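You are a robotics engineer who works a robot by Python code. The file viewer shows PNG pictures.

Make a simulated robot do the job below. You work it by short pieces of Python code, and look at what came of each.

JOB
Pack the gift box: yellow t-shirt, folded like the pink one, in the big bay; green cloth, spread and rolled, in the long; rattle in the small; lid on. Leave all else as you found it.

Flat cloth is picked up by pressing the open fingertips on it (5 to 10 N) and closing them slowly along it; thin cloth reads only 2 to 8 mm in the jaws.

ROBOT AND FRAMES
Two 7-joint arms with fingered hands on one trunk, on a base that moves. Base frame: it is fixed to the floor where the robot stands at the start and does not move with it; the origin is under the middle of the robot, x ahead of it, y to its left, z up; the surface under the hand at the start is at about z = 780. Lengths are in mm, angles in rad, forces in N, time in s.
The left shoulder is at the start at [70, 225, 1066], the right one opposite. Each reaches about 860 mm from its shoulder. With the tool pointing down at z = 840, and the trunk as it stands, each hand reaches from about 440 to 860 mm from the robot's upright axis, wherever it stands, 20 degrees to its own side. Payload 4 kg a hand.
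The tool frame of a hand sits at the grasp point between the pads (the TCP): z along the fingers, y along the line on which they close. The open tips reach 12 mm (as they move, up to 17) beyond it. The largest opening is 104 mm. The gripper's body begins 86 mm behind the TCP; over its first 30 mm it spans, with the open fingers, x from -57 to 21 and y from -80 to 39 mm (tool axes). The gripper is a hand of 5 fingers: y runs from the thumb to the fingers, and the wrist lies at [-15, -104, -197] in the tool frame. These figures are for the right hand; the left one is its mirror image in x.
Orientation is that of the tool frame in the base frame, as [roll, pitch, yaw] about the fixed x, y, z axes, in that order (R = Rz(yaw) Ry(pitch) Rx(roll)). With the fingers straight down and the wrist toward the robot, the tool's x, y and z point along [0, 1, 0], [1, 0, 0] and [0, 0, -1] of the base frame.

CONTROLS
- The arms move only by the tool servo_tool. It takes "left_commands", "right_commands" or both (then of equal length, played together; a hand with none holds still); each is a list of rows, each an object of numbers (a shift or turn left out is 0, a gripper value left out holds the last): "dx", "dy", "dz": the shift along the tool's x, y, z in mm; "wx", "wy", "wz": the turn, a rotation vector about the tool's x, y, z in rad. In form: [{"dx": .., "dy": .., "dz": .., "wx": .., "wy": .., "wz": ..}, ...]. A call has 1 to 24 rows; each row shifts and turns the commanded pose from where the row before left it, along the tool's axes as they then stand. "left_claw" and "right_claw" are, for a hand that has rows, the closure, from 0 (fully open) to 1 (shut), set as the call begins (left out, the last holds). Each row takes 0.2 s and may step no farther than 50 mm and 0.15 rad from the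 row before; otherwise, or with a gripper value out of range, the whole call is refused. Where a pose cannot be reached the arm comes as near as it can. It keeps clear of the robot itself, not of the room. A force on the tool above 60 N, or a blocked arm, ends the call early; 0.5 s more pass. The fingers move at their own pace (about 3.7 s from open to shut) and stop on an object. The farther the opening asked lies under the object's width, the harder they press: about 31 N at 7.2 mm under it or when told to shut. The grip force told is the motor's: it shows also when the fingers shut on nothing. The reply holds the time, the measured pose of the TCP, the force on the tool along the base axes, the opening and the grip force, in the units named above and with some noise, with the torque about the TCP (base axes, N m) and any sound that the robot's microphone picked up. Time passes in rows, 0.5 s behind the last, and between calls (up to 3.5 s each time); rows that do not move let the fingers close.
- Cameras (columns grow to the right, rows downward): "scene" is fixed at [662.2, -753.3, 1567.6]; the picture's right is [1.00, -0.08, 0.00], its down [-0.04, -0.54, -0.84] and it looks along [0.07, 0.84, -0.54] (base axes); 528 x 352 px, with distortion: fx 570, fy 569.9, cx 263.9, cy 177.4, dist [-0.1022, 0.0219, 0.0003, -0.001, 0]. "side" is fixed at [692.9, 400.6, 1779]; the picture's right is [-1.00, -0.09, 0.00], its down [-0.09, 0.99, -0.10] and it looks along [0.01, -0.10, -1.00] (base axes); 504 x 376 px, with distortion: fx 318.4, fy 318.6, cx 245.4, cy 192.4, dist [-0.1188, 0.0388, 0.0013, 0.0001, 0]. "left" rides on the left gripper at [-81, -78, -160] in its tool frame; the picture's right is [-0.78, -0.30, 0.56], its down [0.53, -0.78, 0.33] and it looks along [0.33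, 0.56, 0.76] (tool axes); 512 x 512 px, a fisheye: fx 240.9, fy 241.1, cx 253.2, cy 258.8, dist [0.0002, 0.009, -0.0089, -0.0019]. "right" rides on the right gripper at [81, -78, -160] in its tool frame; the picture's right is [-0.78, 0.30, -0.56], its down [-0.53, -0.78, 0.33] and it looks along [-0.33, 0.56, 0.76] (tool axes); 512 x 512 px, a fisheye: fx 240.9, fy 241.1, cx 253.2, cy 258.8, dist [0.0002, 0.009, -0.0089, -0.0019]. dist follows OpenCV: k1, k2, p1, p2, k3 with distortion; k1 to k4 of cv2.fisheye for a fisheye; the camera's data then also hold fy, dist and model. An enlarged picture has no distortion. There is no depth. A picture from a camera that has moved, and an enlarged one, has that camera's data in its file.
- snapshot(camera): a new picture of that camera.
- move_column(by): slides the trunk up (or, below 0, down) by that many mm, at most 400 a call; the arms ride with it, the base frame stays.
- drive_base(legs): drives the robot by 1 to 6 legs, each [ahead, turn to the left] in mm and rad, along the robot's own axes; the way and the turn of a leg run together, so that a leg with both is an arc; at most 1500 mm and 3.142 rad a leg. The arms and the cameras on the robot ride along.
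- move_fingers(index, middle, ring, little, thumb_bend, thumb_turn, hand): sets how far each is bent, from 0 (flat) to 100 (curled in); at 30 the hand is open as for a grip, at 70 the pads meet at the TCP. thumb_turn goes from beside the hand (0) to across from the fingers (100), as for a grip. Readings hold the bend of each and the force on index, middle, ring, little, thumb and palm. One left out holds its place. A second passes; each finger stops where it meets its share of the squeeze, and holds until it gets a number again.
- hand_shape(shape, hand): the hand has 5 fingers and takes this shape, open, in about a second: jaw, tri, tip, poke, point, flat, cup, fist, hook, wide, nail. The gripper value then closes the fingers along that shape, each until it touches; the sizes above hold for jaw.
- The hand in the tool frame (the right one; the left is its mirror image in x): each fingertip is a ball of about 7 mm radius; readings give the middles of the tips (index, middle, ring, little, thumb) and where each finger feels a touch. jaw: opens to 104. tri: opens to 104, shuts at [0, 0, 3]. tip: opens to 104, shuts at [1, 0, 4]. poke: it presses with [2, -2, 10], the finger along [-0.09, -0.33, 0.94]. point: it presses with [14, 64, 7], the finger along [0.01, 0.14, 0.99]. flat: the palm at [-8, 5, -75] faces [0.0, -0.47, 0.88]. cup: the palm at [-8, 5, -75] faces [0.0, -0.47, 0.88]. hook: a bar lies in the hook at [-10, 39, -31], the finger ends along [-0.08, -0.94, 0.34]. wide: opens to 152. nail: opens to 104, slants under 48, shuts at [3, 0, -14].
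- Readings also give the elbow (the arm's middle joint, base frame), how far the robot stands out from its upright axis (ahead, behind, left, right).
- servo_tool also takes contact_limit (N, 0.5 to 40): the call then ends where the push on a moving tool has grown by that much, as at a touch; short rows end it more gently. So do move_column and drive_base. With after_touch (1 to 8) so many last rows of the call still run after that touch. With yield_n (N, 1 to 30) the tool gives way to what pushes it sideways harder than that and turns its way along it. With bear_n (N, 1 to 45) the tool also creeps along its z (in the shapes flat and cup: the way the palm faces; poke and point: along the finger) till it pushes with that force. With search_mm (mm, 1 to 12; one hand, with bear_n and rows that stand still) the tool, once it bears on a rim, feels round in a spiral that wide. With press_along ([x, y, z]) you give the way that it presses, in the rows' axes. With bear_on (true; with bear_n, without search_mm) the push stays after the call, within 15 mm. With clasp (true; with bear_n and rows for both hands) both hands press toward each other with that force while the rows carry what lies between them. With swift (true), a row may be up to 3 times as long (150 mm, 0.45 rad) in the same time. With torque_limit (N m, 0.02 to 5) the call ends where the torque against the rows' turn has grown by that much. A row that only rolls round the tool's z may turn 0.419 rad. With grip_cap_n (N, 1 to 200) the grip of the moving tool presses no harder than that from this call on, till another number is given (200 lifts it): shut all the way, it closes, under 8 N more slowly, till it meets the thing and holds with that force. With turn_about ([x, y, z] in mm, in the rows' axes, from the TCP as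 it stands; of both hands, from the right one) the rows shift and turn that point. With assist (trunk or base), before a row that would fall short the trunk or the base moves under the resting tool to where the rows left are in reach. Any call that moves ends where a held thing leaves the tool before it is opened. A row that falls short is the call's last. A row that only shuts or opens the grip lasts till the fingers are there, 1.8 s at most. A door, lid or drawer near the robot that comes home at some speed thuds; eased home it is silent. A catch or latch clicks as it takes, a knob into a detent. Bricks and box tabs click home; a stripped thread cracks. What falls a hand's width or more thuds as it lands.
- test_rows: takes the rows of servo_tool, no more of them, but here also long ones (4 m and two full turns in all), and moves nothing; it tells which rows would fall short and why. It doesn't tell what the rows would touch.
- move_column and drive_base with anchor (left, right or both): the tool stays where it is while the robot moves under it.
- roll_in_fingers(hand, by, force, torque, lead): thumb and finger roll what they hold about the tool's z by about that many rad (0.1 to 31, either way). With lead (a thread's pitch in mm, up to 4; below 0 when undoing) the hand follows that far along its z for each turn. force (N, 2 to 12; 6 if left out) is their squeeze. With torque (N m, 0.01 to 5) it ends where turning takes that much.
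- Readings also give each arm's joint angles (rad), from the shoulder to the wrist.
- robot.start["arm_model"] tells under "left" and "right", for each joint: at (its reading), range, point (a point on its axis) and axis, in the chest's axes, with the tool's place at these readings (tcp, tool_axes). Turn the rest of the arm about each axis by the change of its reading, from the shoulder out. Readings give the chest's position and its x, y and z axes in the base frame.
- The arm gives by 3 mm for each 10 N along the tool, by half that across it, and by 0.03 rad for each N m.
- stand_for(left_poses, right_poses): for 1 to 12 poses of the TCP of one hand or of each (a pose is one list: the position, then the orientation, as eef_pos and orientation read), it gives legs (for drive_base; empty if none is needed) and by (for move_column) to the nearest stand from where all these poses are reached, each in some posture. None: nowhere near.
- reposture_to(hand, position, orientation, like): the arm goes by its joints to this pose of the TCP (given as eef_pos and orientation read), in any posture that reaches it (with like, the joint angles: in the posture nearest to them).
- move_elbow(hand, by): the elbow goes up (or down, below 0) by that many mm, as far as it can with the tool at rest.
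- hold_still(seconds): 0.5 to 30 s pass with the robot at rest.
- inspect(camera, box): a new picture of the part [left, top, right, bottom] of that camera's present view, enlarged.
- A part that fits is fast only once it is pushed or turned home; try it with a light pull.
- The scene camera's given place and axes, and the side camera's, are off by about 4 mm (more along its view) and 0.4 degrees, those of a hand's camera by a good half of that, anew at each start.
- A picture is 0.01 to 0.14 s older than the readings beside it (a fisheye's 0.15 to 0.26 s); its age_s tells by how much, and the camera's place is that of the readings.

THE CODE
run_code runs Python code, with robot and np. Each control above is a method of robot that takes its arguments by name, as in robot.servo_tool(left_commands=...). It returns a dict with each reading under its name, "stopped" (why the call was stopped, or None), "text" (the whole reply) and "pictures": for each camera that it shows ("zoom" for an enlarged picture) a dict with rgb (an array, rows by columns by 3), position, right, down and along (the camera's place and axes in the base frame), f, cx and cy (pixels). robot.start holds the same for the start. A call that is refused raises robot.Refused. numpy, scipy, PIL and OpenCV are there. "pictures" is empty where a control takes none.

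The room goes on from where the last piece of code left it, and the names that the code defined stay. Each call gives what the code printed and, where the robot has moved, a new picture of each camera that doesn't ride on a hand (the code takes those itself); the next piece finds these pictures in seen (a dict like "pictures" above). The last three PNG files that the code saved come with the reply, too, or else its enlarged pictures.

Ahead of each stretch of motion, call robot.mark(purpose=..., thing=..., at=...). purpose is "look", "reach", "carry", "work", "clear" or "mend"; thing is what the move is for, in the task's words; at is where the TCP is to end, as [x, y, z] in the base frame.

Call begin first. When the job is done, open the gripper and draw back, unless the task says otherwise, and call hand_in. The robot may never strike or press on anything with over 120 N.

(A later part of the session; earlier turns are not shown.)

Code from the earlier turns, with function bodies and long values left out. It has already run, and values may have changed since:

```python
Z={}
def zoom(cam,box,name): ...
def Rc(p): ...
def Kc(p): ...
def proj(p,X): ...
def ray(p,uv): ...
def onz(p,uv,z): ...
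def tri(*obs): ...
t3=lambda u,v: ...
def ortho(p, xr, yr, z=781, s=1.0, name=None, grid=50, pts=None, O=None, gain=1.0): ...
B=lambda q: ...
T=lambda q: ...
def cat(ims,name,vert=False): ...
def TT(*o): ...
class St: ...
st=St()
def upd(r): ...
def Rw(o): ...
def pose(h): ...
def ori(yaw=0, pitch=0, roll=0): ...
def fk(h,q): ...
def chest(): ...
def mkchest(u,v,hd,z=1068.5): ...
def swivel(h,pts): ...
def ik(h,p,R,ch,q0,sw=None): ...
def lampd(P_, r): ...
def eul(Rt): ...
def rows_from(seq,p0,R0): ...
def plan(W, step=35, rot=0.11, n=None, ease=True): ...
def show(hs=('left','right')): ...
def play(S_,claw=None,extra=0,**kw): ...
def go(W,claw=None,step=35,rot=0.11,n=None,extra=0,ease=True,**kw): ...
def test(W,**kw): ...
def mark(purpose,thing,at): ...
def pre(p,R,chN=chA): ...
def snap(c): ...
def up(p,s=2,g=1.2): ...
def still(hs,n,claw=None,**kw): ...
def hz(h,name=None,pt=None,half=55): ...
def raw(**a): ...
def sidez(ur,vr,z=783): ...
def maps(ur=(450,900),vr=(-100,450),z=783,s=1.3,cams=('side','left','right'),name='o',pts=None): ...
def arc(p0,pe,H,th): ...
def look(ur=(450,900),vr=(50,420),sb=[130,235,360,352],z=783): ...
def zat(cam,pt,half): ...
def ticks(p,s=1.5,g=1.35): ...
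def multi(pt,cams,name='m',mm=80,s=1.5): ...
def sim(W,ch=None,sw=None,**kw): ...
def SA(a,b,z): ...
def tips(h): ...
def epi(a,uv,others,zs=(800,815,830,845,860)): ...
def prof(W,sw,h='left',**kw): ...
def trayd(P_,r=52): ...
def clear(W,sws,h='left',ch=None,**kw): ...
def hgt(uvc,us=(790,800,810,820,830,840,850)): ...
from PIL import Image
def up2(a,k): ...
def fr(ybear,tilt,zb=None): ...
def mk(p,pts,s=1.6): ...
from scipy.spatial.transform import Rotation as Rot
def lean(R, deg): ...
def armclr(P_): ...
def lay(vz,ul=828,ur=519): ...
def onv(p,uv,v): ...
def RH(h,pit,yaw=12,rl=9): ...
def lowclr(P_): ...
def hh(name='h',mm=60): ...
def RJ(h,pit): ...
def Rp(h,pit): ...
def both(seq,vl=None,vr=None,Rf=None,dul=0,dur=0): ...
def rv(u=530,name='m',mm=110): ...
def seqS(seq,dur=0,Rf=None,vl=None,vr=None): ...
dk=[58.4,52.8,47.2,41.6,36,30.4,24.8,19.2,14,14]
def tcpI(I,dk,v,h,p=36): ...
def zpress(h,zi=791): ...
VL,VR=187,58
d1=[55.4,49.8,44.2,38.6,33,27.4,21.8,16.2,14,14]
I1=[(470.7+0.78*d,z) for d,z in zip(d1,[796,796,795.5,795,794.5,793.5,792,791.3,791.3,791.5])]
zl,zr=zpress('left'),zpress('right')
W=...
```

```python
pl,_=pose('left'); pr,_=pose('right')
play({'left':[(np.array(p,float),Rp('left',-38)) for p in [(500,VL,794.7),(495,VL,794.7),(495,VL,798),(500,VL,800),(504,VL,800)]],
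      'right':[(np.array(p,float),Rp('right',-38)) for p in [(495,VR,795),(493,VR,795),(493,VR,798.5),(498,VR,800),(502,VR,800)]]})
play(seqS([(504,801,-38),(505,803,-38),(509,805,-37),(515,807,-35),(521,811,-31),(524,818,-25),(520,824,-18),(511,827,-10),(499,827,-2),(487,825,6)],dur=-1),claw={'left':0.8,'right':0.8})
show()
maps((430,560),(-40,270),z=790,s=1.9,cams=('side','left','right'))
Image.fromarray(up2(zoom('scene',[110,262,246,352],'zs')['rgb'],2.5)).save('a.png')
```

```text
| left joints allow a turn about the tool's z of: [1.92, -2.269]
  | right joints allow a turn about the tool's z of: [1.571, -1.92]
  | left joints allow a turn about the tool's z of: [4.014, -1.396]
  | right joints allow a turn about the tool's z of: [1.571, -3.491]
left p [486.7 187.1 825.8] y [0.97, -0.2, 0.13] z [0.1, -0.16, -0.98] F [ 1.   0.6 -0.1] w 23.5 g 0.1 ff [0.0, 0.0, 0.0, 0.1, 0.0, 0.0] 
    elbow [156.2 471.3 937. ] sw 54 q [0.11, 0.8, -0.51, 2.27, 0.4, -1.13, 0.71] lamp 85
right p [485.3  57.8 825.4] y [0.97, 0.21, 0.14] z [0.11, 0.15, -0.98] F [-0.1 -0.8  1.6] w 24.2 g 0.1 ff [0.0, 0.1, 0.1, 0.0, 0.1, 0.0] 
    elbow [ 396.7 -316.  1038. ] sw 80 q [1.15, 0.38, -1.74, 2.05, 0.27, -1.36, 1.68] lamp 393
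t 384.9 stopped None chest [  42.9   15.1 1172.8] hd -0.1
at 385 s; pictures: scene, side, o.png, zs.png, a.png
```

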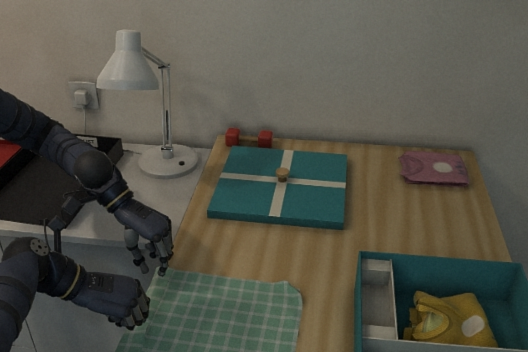

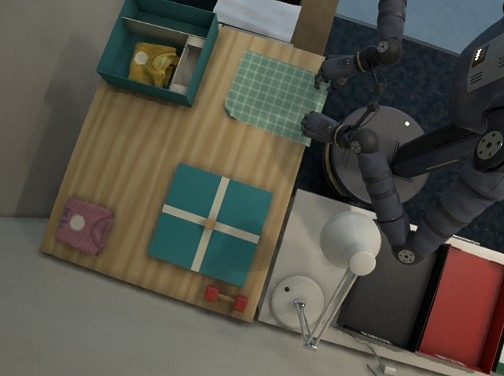

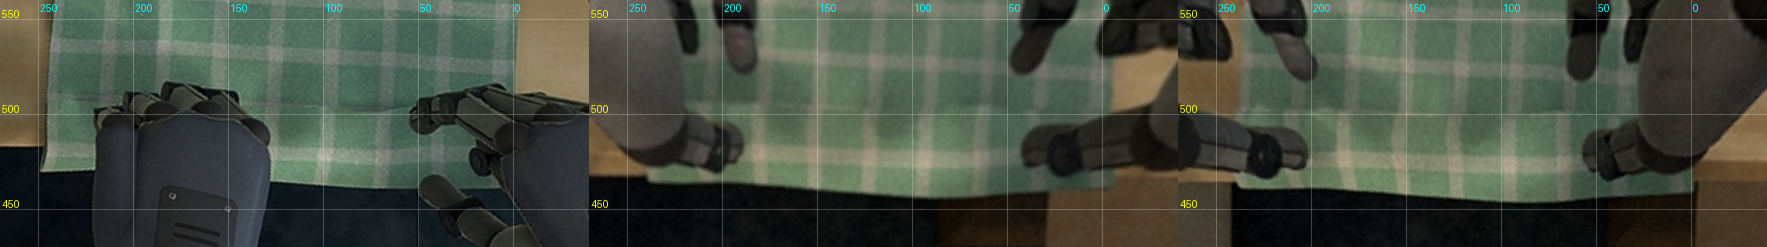

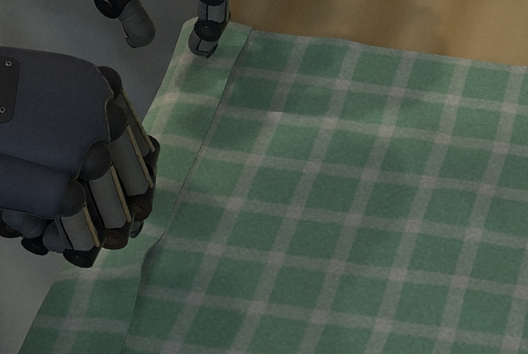

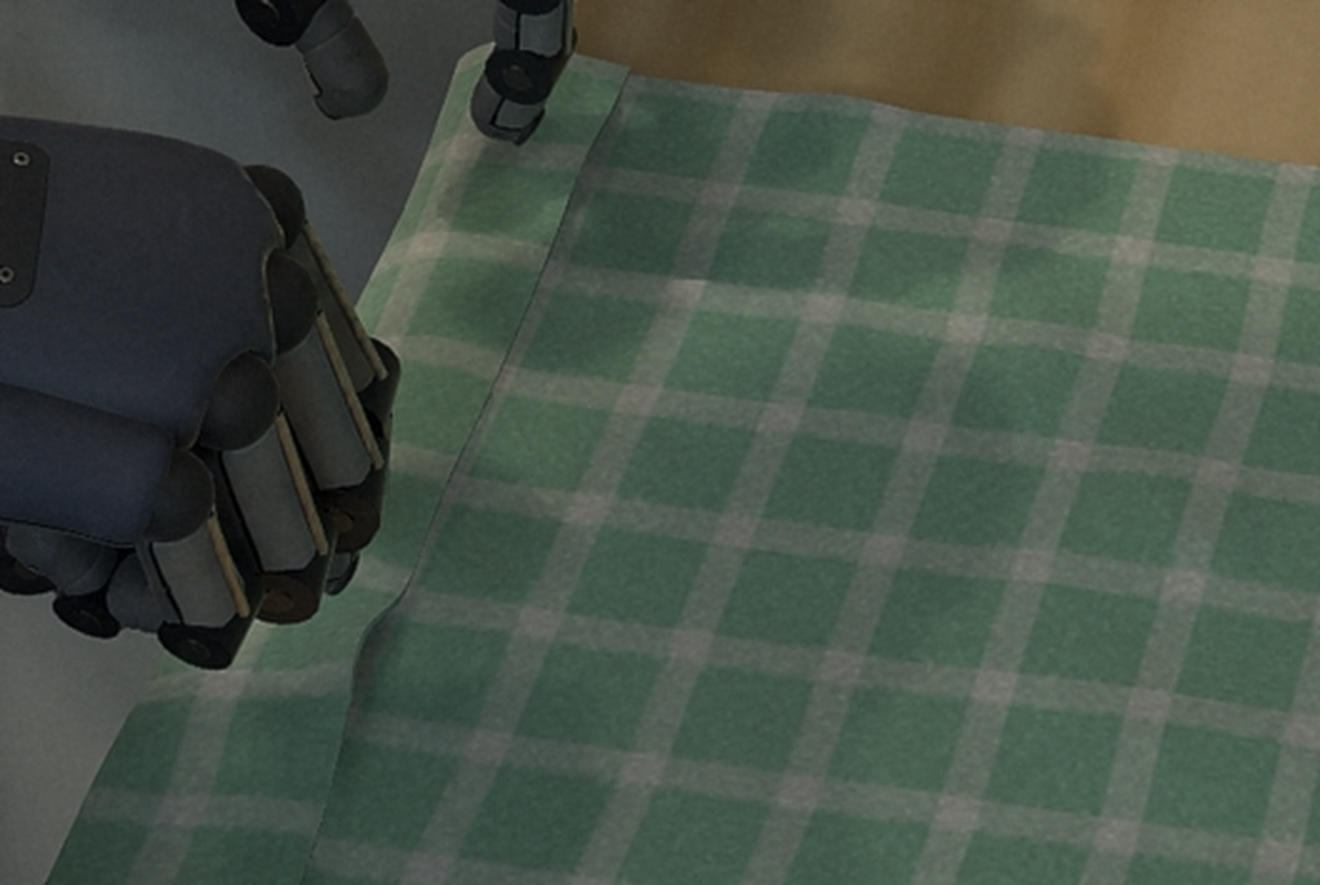

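```python
mark('reach','green cloth',(474,58,792))
go(both([(472,814,19),(462,796,32),(473,786,36),(493,786,36)]),claw={'left':0.52,'right':0.52},rot=0.12,n=9)
print(tips('left')[[0,4]],tips('right')[[0,4]])
iL=[(516,803),(511.5,802),(507,801),(503,799.5),(498.5,797.5),(494,795.5),(490,794),(485.5,793.5),(481.5,793.5),(481.5,794)]
iR=[(516,803),(511.5,803),(507,803),(503,802),(498.5,801),(494,799.5),(490,798),(485.5,796.5),(481.5,795),(481.5,795)]
play({'left':tcpI(iL,dk,VL,'left'),'right':tcpI(iR,dk,VR,'right')},claw={'left':1.0,'right':1.0},grip_cap_n=9,extra=1)
show(); print(tips('left')[[0,4]],tips('right')[[0,4]])
hh(mm=50)
maps((430,560),(-40,270),z=790,s=1.9,cams=('side',))
```

```text
| left joints allow a turn about the tool's z of: [1.745, -0.873]
  | right joints allow a turn about the tool's z of: [1.571, -2.094]
[[519.7 178.6 800.5]
 [470.2 193.4 762.6]] [[520.6  66.2 801.7]
 [469.8  51.3 763.4]]
  | left joints allow a turn about the tool's z of: [1.047, -0.698]
  | right joints allow a turn about the tool's z of: [1.571, -2.094]
left p [473.7 187.2 792.6] y [0.77, -0.2, 0.6] z [0.58, -0.15, -0.8] F [ 1.1 -1.4  1.7] w 0.0 g 6.6 ff [0.0, 0.0, 0.0, 0.0, 0.0, 0.0] 
    elbow [ 14.  408.7 903. ] sw 40 q [-0.43, 0.56, -0.32, 2.18, -0.46, -0.4, 0.83] lamp 202
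right p [473.5  57.7 793.5] y [0.77, 0.2, 0.6] z [0.58, 0.15, -0.8] F [ 3.8 -1.4  1.9] w 0.0 g 2.2 ff [0.0, 0.0, 0.0, 0.1, 0.0, 0.1] 
    elbow [ 372.7 -289.4  981. ] sw 79 q [0.97, 0.3, -2.03, 1.97, -0.52, -1.6, 1.86] lamp 428
t 389.8 stopped None chest [  43.2   15.  1172.3] hd -0.1
[[481.4 183.9 792.9]
 [470.9 189.3 785.3]] [[480.6  61.5 793.4]
 [469.5  56.6 785.4]]
at 391 s; pictures: scene, side, h.png, o.png
```

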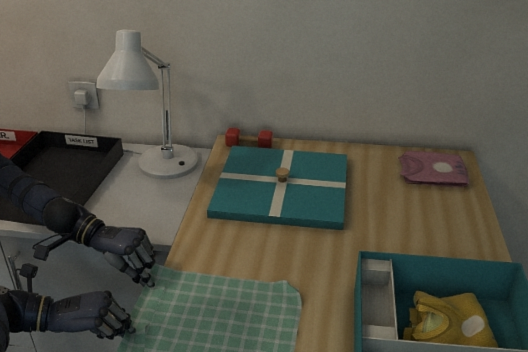

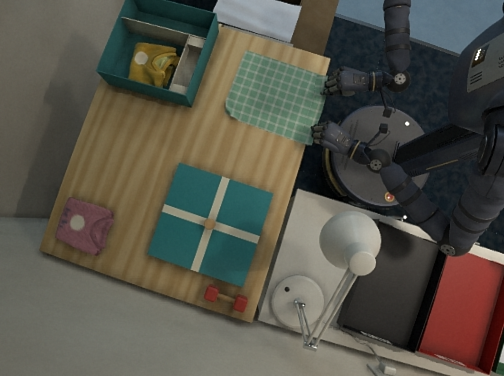

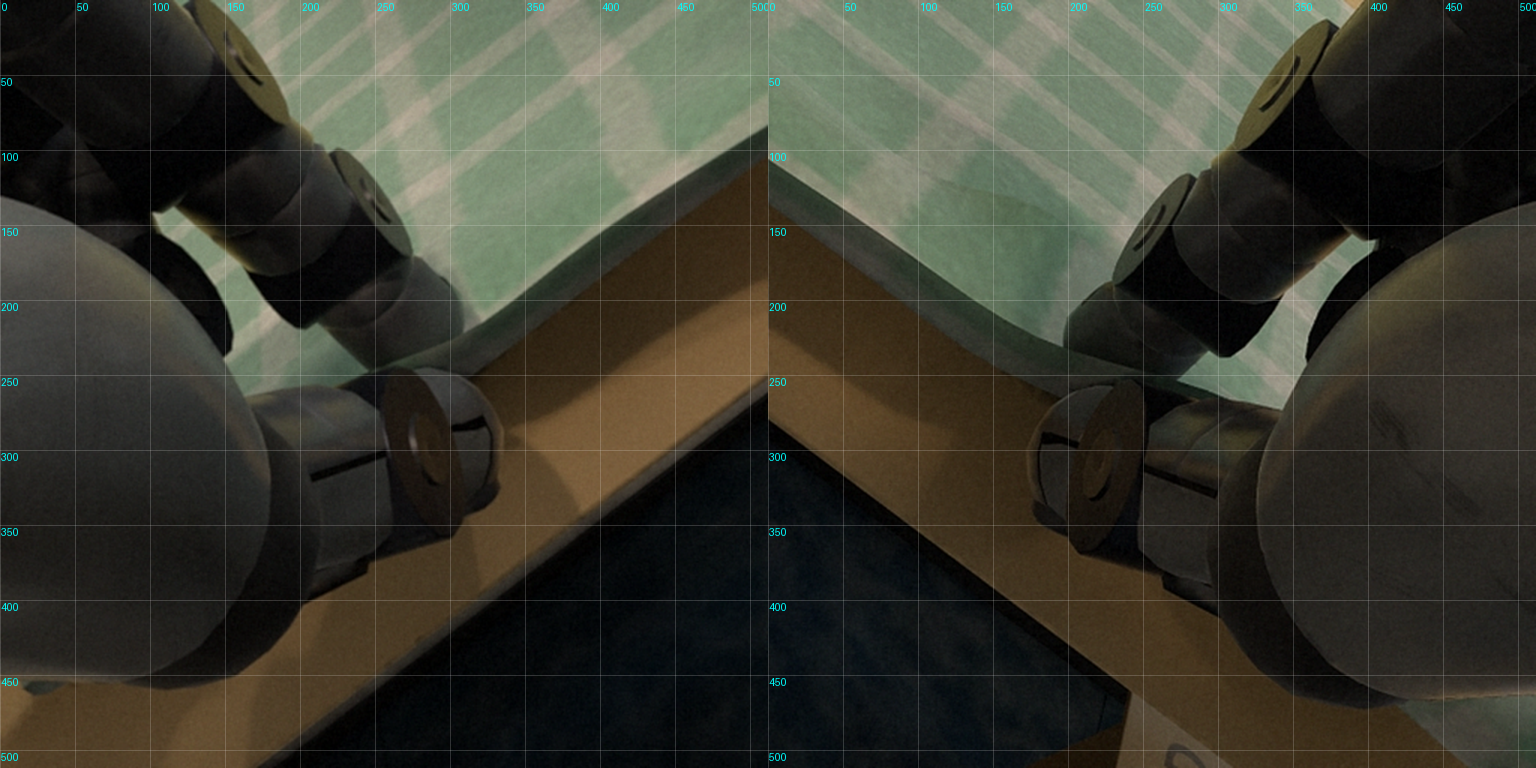

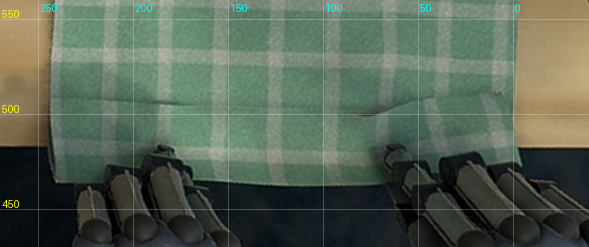

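```python
mark('work','green cloth',(558,58,803))
W=both([(479,811,24),(495,831,2),(520,833,-20),(541,821,-33),(558,803,-38)])
W['right'][3]=((542,VR-1,823),RH('right',-33,yaw=20,rl=9)); W['right'][4]=((558,VR,803),RH('right',-38,yaw=18,rl=9))
go(W,rot=0.13)
show()
maps((450,640),(-40,270),z=795,s=1.9,cams=('side','left','right'))
multi((540,122,795),['left','right'],'m',mm=110,s=1.5)
```

```text
| left joints allow a turn about the tool's z of: [1.571, -1.92]
  | right joints allow a turn about the tool's z of: [1.396, -1.222]
left p [557.4 186.1 803.7] y [0.79, -0.21, -0.58] z [-0.61, -0.16, -0.78] F [-0.3  0.9 -0.4] w 0.0 g 8.9 ff [0.0, 0.0, 0.0, 0.1, 0.0, 0.0] 
    elbow [321.6 389.7 961. ] sw 47 q [0.73, 0.51, -0.67, 1.43, 1.03, -1.66, 0.46] lamp 55
right p [557.3  58.3 803.7] y [0.78, 0.31, -0.55] z [-0.61, 0.16, -0.78] F [ 0.6  3.2 -1. ] w 0.0 g 9.1 ff [0.0, 0.0, 0.0, 0.0, 0.0, 0.0] 
    elbow [ 416.8 -265.8 1054. ] sw 79 q [1.2, 0.23, -1.5, 1.22, 1.43, -1.19, 0.79] lamp 452
t 393.8 stopped None chest [  42.5   14.8 1173. ] hd -0.1
at 396 s; pictures: scene, side, o.png, m.png
```

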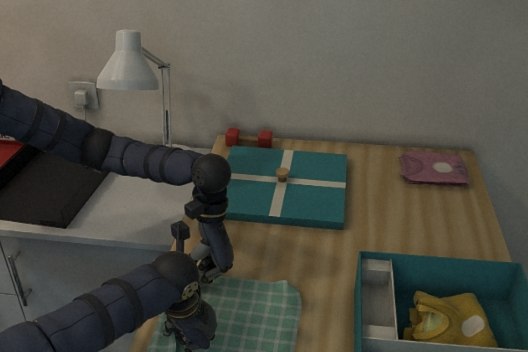

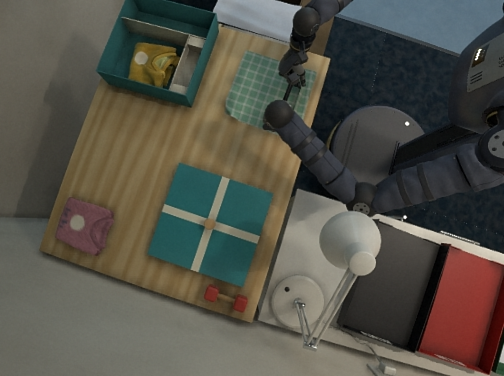

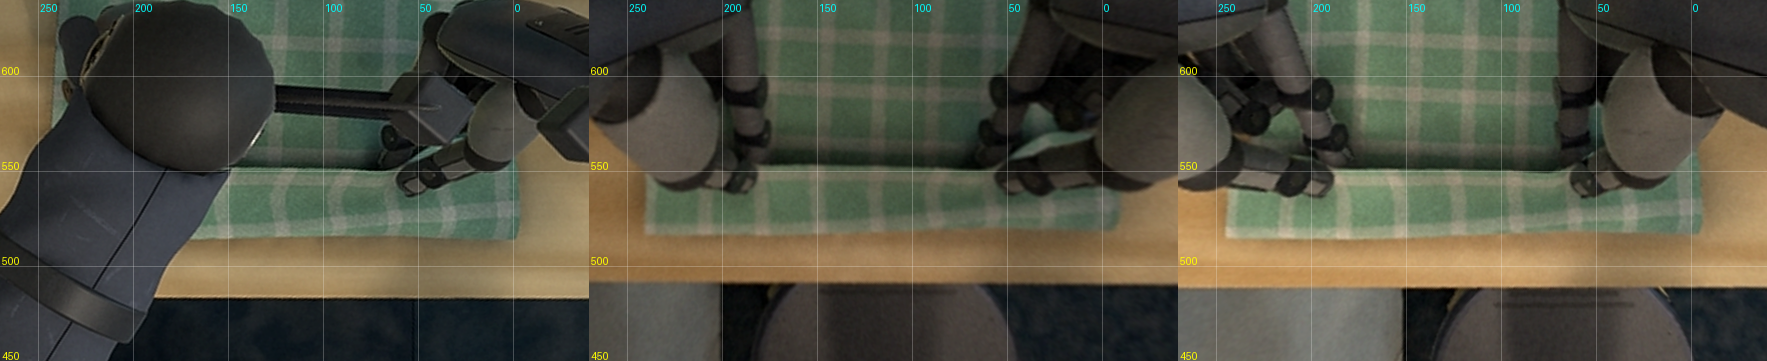

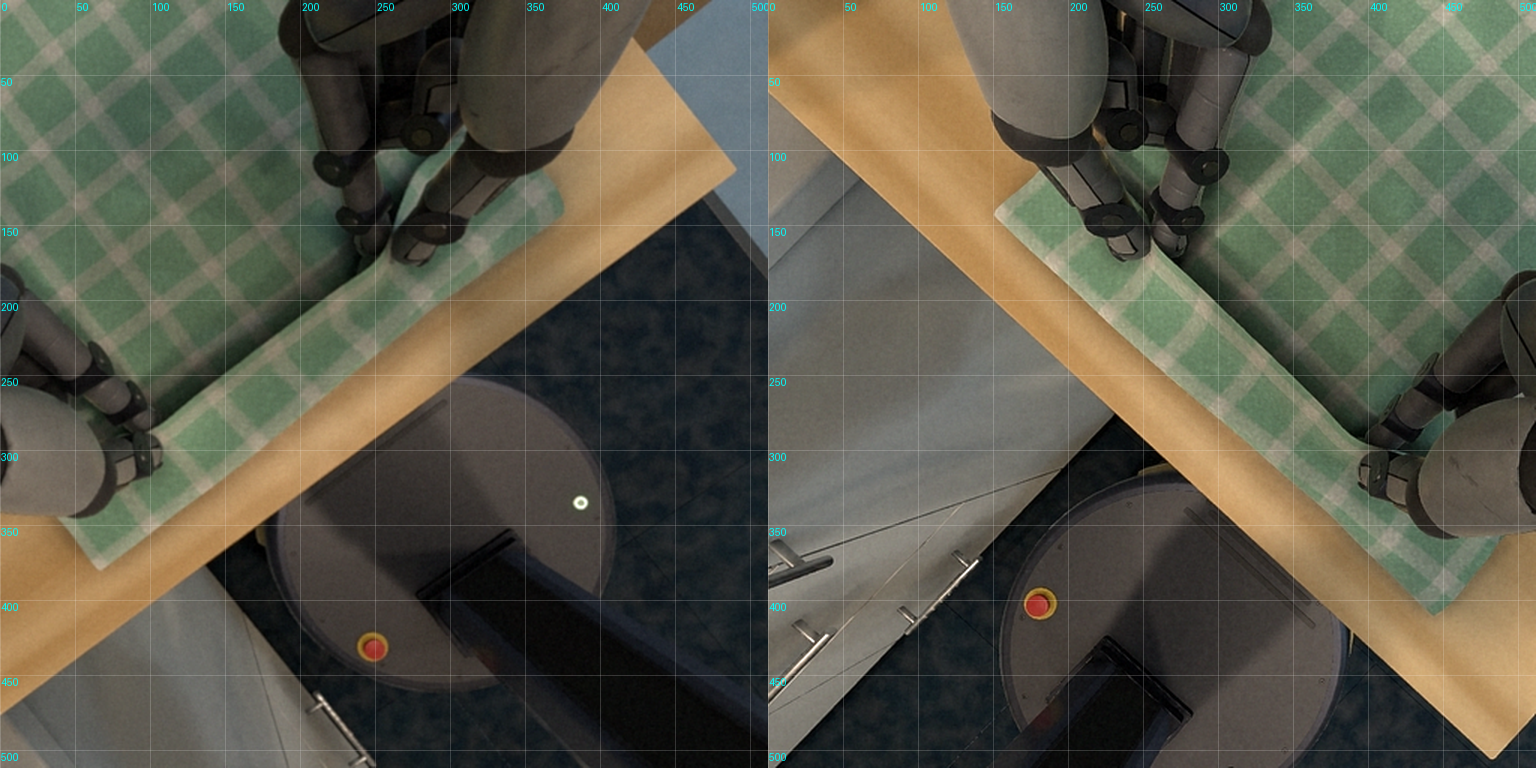

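```python
mark('clear','green cloth',(535,58,832))
S_=seqS([(558,802,-38),(560,804,-38),(564,805,-37),(570,807,-35),(576,811,-31),(579,818,-25),(575,826,-18),(565,831,-10),(551,833,-2),(536,833,5)])
S_['right']=[(p,RH('right',pt,yaw=18,rl=9-0.7*i)) for i,((p,_),pt) in enumerate(zip(S_['right'],[-38,-38,-37,-35,-31,-25,-18,-10,-2,5]))]
S_['left']=[(p,RH('left',pt,yaw=12+0.6*i,rl=9-0.5*i)) for i,((p,_),pt) in enumerate(zip(S_['left'],[-38,-38,-37,-35,-31,-25,-18,-10,-2,5]))]
play(S_,claw={'left':0.8,'right':0.8})
mark('reach','green cloth',(450,40,745))
upd(robot.hand_shape(shape='flat',hand='left')); upd(robot.hand_shape(shape='flat',hand='right'))
show(); print(st.r['right_fingertips'],st.r['right_bend']); print(st.r['left_fingertips'])
maps((450,800),(-40,270),z=797,s=1.6,cams=('side','left','right'))
Image.fromarray(up2(zoom('scene',[80,235,256,352],'zs')['rgb'],2.5)).save('a.png')
```

```text
| left joints allow a turn about the tool's z of: [3.84, -1.222]
  | right joints allow a turn about the tool's z of: [1.92, -0.873]
left p [536.6 187.4 832.1] y [0.95, -0.3, 0.11] z [0.09, -0.08, -0.99] F [-0.   0.7 -1. ] w 96.0 g 0.0 ff [0.1, 0.1, 0.0, 0.1, 0.0, 0.0] 
    elbow [211.2 462.5 946. ] sw 55 q [0.34, 0.78, -0.62, 2.12, 0.51, -1.16, 0.58] lamp 62
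right p [536.7  58.3 832.7] y [0.95, 0.31, 0.1] z [0.09, 0.05, -0.99] F [1.1 0.3 1.6] w 96.0 g 0.1 ff [0.0, 0.0, 0.0, 0.0, 0.0, 0.0] 
    elbow [ 414.6 -304.  1071. ] sw 86 q [1.26, 0.35, -1.74, 1.89, 0.45, -1.24, 1.48] lamp 384
t 400.0 stopped None chest [  43.3   15.1 1173. ] hd -0.1
[[10.0, 90.8, -18.4], [-11.6, 103.3, -15.9], [-32.5, 90.5, -17.8], [-56.4, 68.5, -28.2], [45.6, 54.6, -46.5]] [5.0, 2.0, 6.0, 14.0, 32.0, 5.0]
[[-10.5, 95.7, -25.2], [10.5, 106.8, -20.0], [32.5, 98.3, -23.2], [55.1, 75.9, -36.2], [-39.8, 57.2, -47.4]]
at 400 s; pictures: scene, side, o.png, zs.png, a.png
```

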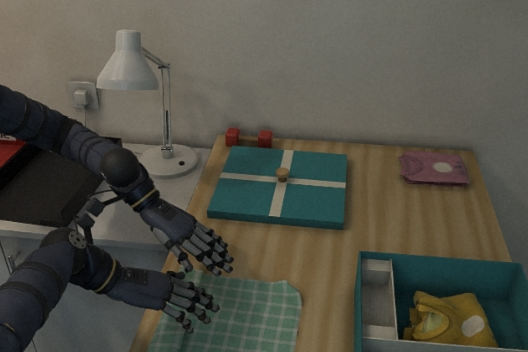

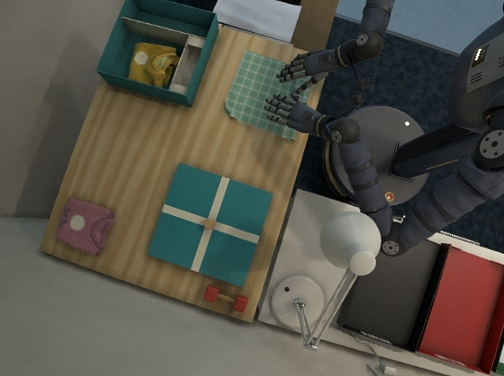

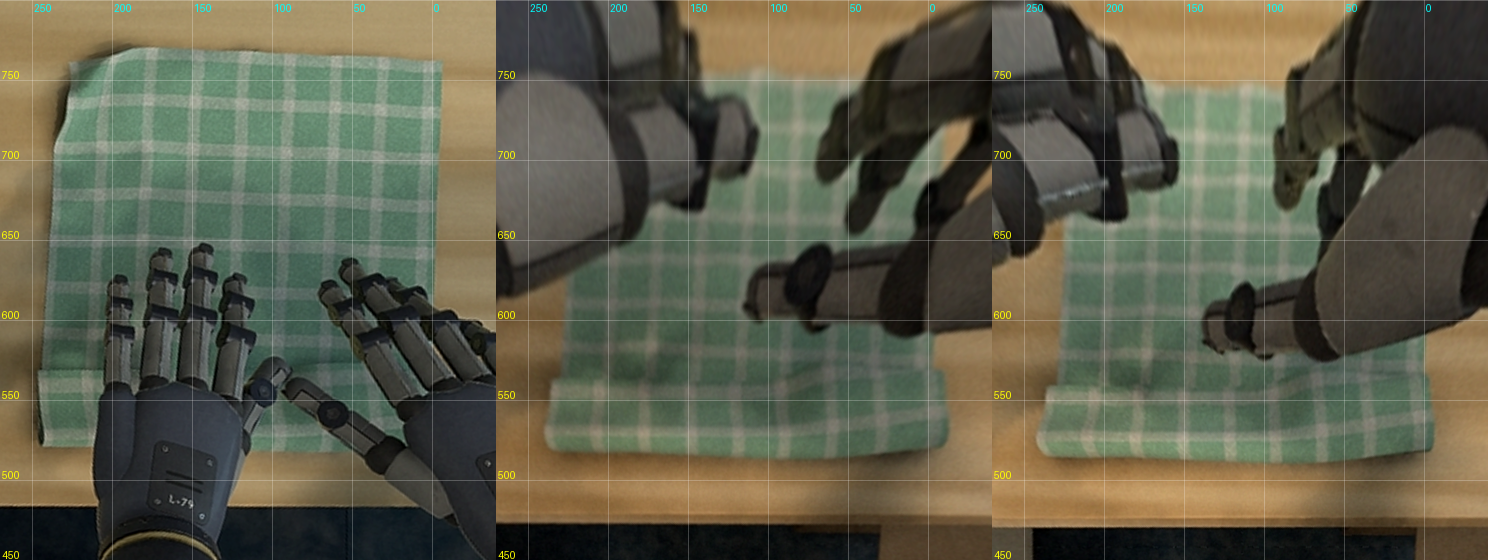

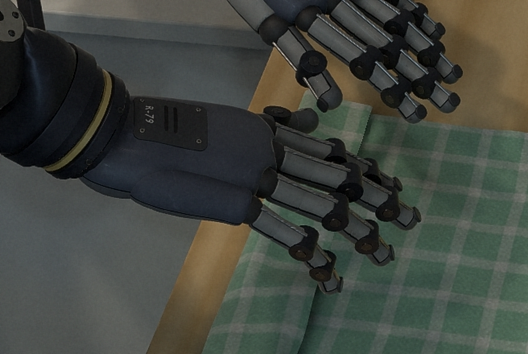

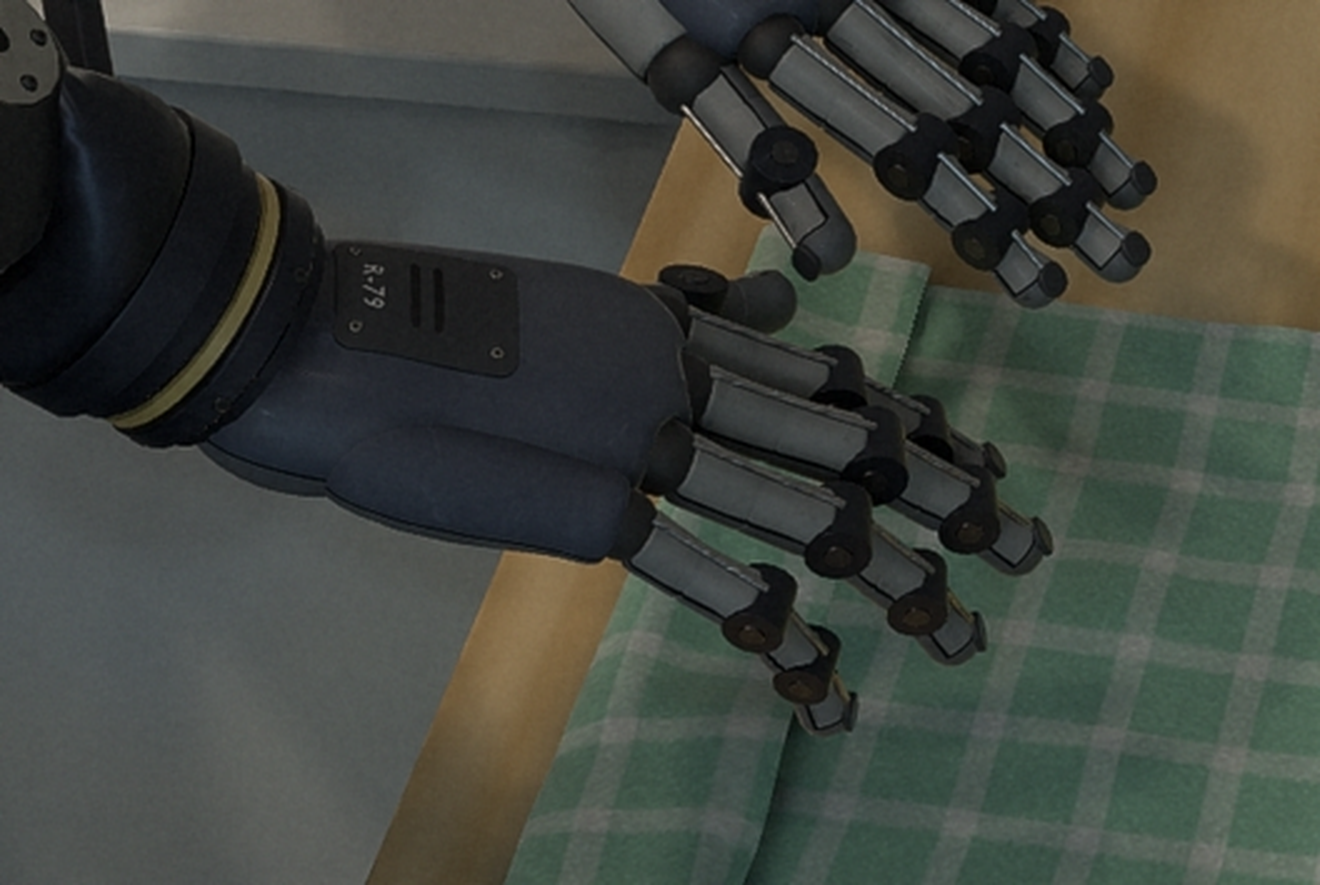

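```python
def RF(h,p=28,yaw=18):
    s=1 if h=='right' else -1
    return Rot.from_euler('z',s*yaw,degrees=True).as_matrix()@ori(0,p,0)
FL,FR=194,48
W={'left':[((500,FL,785),RF('left',19)),((486,FL,748),RF('left')),((486,FL,733),RF('left'))],'right':[((500,FR,785),RF('right',19)),((486,FR,748),RF('right')),((486,FR,733),RF('right'))]}
clear(W,[40,50,60]); sim(W)
go(W,step=22)
still(['left','right'],1)
show(); print(tips('left')); print(tips('right')); print(st.r['left_bend'],st.r['right_bend'])
multi((545,122,795),['left','right'],'m',mm=110,s=1.5)
Image.fromarray(up2(zoom('scene',[80,235,256,352],'zs')['rgb'],2.5)).save('a.png')
```

```text
sw,lamp,low,-err [(40, 112.0, 54.0, -0.0), (50, 91.0, 60.0, -0.0), (60, 66.0, 65.0, -0.0)] q [-0.18, 0.78, -0.59, 2.03, -0.44, -0.49, 1.08]
left maxerr 0.0 sw 49..57 lamp min 75 elbow zmin 906 q [-0.28, 0.64, -0.42, 2.03, -0.22, -0.43, 0.72]
right maxerr 0.0 sw 81..85 lamp min 389 elbow zmin 978 q [0.94, 0.35, -2.0, 1.86, -0.41, -1.35, 1.85]
  | left joints allow a turn about the tool's z of: [5.061, -1.047]
  | right joints allow a turn about the tool's z of: [1.745, -3.491]
left p [486.1 194.  732.9] y [0.84, -0.27, 0.47] z [0.44, -0.14, -0.88] F [0.8 0.5 0.3] w 96.0 g 0.0 ff [0.1, 0.0, 0.0, 0.0, 0.1, 0.1] 
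    elbow [ 62.2 437.2 909. ] sw 51 q [-0.26, 0.67, -0.45, 2.02, -0.26, -0.44, 0.79] lamp 188
right p [485.1  47.6 733. ] y [0.84, 0.28, 0.46] z [0.44, 0.15, -0.89] F [-0.1 -1.9  2.7] w 0.0 g 0.0 ff [0.0, 0.0, 0.0, 0.0, 0.0, 0.0] 
    elbow [ 361.3 -308.1  975. ] sw 80 q [0.93, 0.35, -1.99, 1.86, -0.42, -1.33, 1.84] lamp 450
t 402.2 stopped None chest [  43.4   15.  1172.1] hd -0.1
[[552.3 161.6 799.9]
 [570.5 178.1 798.9]
 [567.1 202.8 799.8]
 [550.9 231.  800.3]
 [500.2 146.7 800.6]]
[[551.1  81.4 799.7]
 [568.7  63.6 800.4]
 [566.7  39.3 798.9]
 [548.9  10.2 799.8]
 [499.4  95.5 801.6]]
[1.0, 0.0, 0.0, 0.0, 70.0, 0.0] [0.0, 0.0, 0.0, 1.0, 70.0, 0.0]
at 402 s; pictures: scene, side, m.png, zs.png, a.png
```

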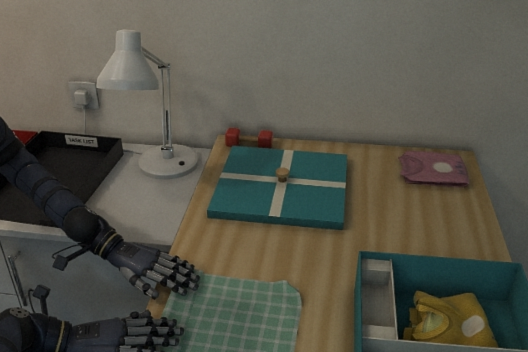

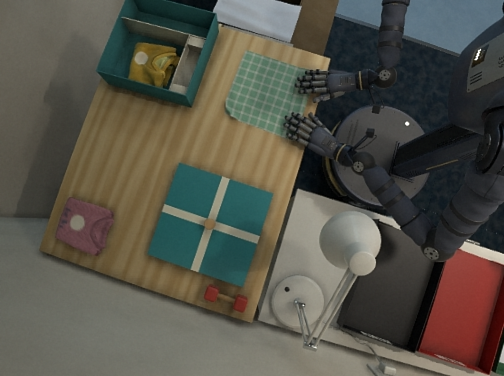

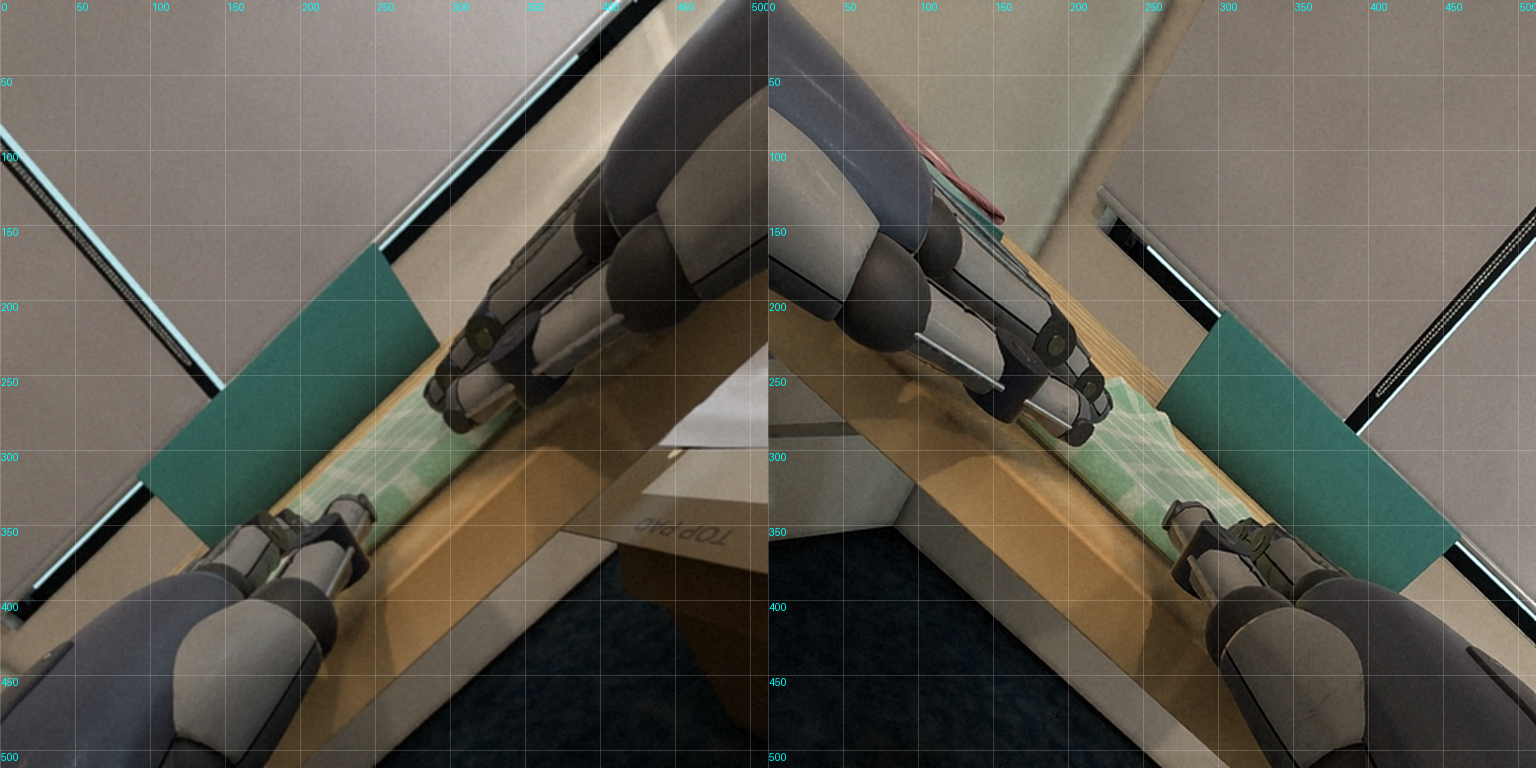

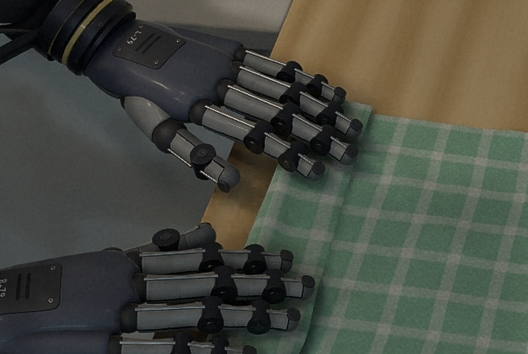

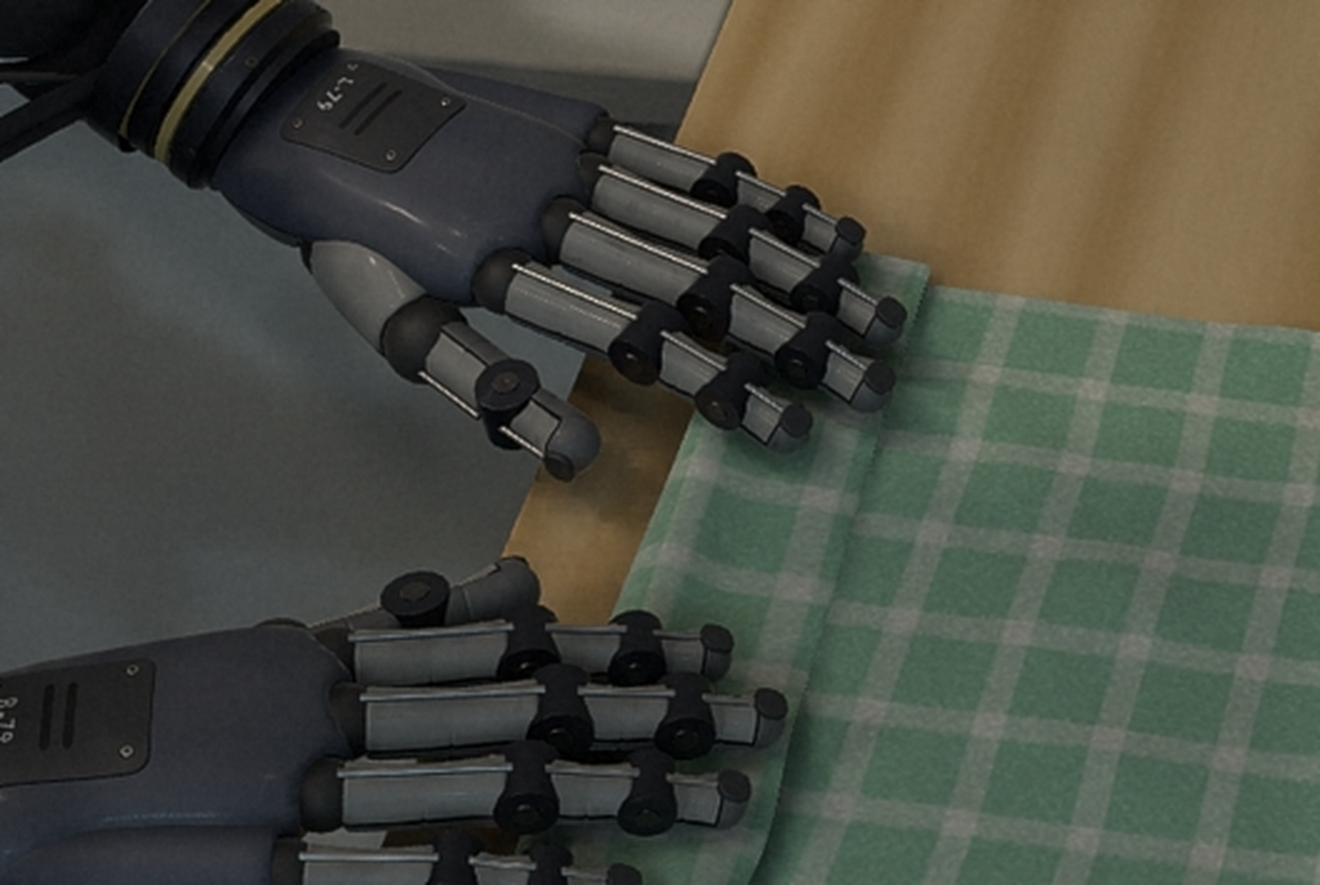

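```python
Zr=Z['right']; Zs=zoom('scene',[80,235,256,352],'zs')
for n,a,b in [('pip',(253,143),(193,230)),('dip',(287,164),(213,260)),('knuckle',(200,112),(112,160)),('thumb ip',(202,154),(160,245)),('thumb mcp',(168,135),(78,205)),('thumb tip',(228,178),(205,283))]:
    print(n,TT((Zs,a),(Zr,b)))
```

```text
pip (array([513., 172., 812.]), array([2.3, 2.3]))
dip (array([536., 164., 804.]), array([1.8, 1.8]))
knuckle (array([472., 192., 816.]), array([2.2, 2.2]))
thumb ip (array([480., 165., 804.]), array([3.1, 3.1]))
thumb mcp (array([451., 182., 801.]), array([3.3, 3.3]))
thumb tip (array([501., 149., 801.]), array([3.3, 3.3]))
at 402 s; pictures: zs.png
```

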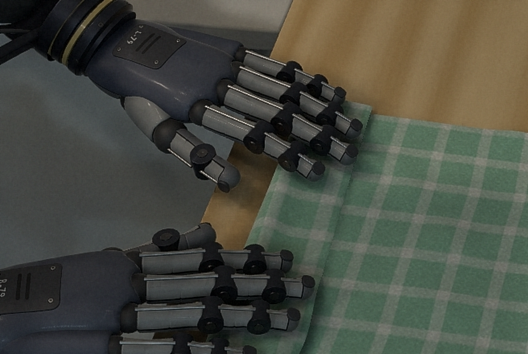

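```python
mark('work','green cloth',(556,48,729))
W={'left':[((494,FL,730.5),RF('left')),((558,FL,729),RF('left'))],'right':[((493,FR,730.5),RF('right')),((554,FR,729),RF('right'))]}
go(W,step=10)
show()
def rv2(u=580):
    maps((480,800),(-40,270),z=795,s=1.9,cams=('side',))
    multi((u,122,795),['left','right'],'m',mm=110,s=1.5)
    Image.fromarray(up2(zoom('scene',[140,250,310,352],None)['rgb'],2.5)).save('a.png')
try: rv2()
except Exception as e: print(e)
```

```text
| left joints allow a turn about the tool's z of: [5.236, -1.047]
  | right joints allow a turn about the tool's z of: [2.094, -3.84]
left p [558.3 193.6 729.7] y [0.84, -0.27, 0.47] z [0.45, -0.15, -0.88] F [-0.2  0.6  1.2] w 96.0 g 0.0 ff [0.0, 0.0, 0.0, 0.0, 0.0, 0.0] 
    elbow [128.  430.6 900. ] sw 51 q [-0.01, 0.65, -0.55, 1.84, -0.14, -0.43, 0.75] lamp 165
right p [554.5  47.8 729.8] y [0.84, 0.27, 0.47] z [0.45, 0.14, -0.88] F [-0.5 -1.6  3. ] w 0.0 g 0.0 ff [0.0, 0.0, 0.1, 0.0, 0.1, 0.0] 
    elbow [ 376.1 -300.9  990. ] sw 86 q [1.0, 0.33, -1.94, 1.68, -0.35, -1.16, 1.87] lamp 449
t 404.4 stopped None chest [  43.3   15.  1172.3] hd -0.1
unsupported operand type(s) for +: 'NoneType' and 'str'
at 404 s; pictures: scene, side, o.png, m.png
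```

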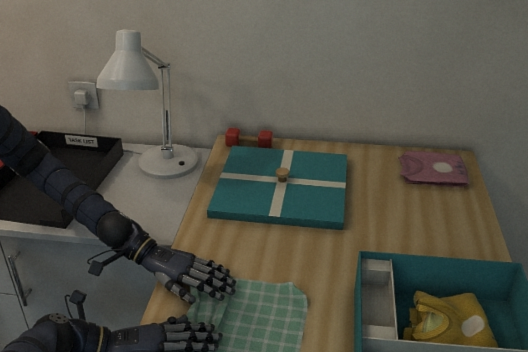

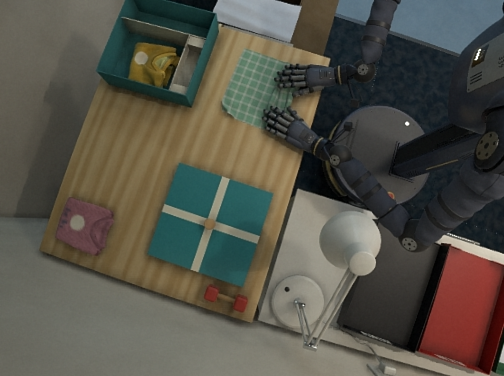

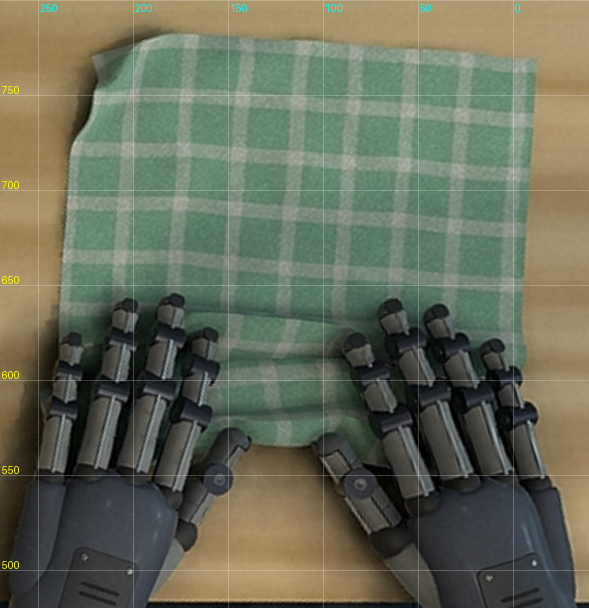

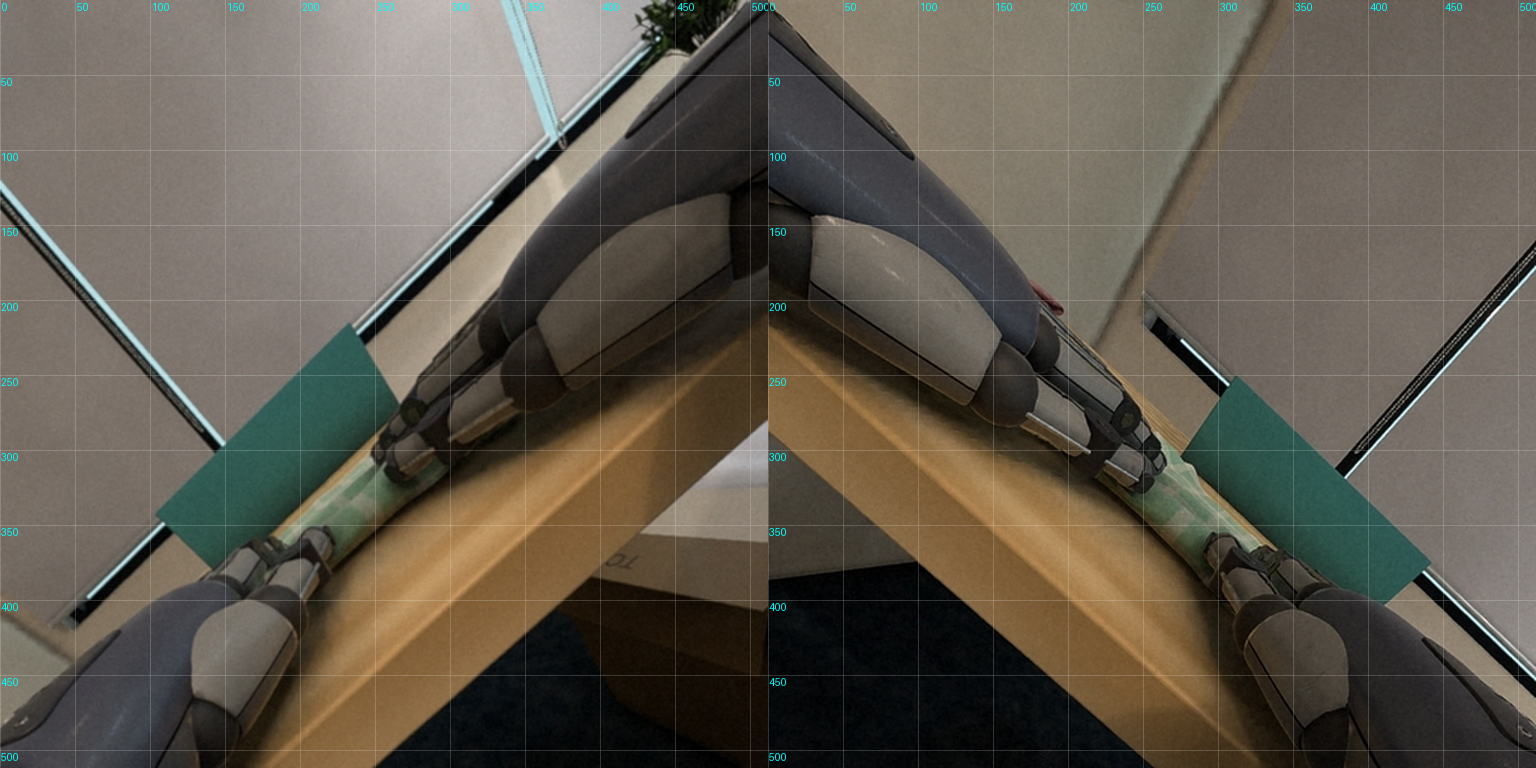

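```python
Image.fromarray(up2(zoom('scene',[160,265,290,352],'zs')['rgb'],2.5)).save('a.png')
z_=zat('side',(595,122,795),130); ticks(z_,2.5).save('b.png')
```

```text
at 404 s; pictures: zs.png, a.png, b.png
```

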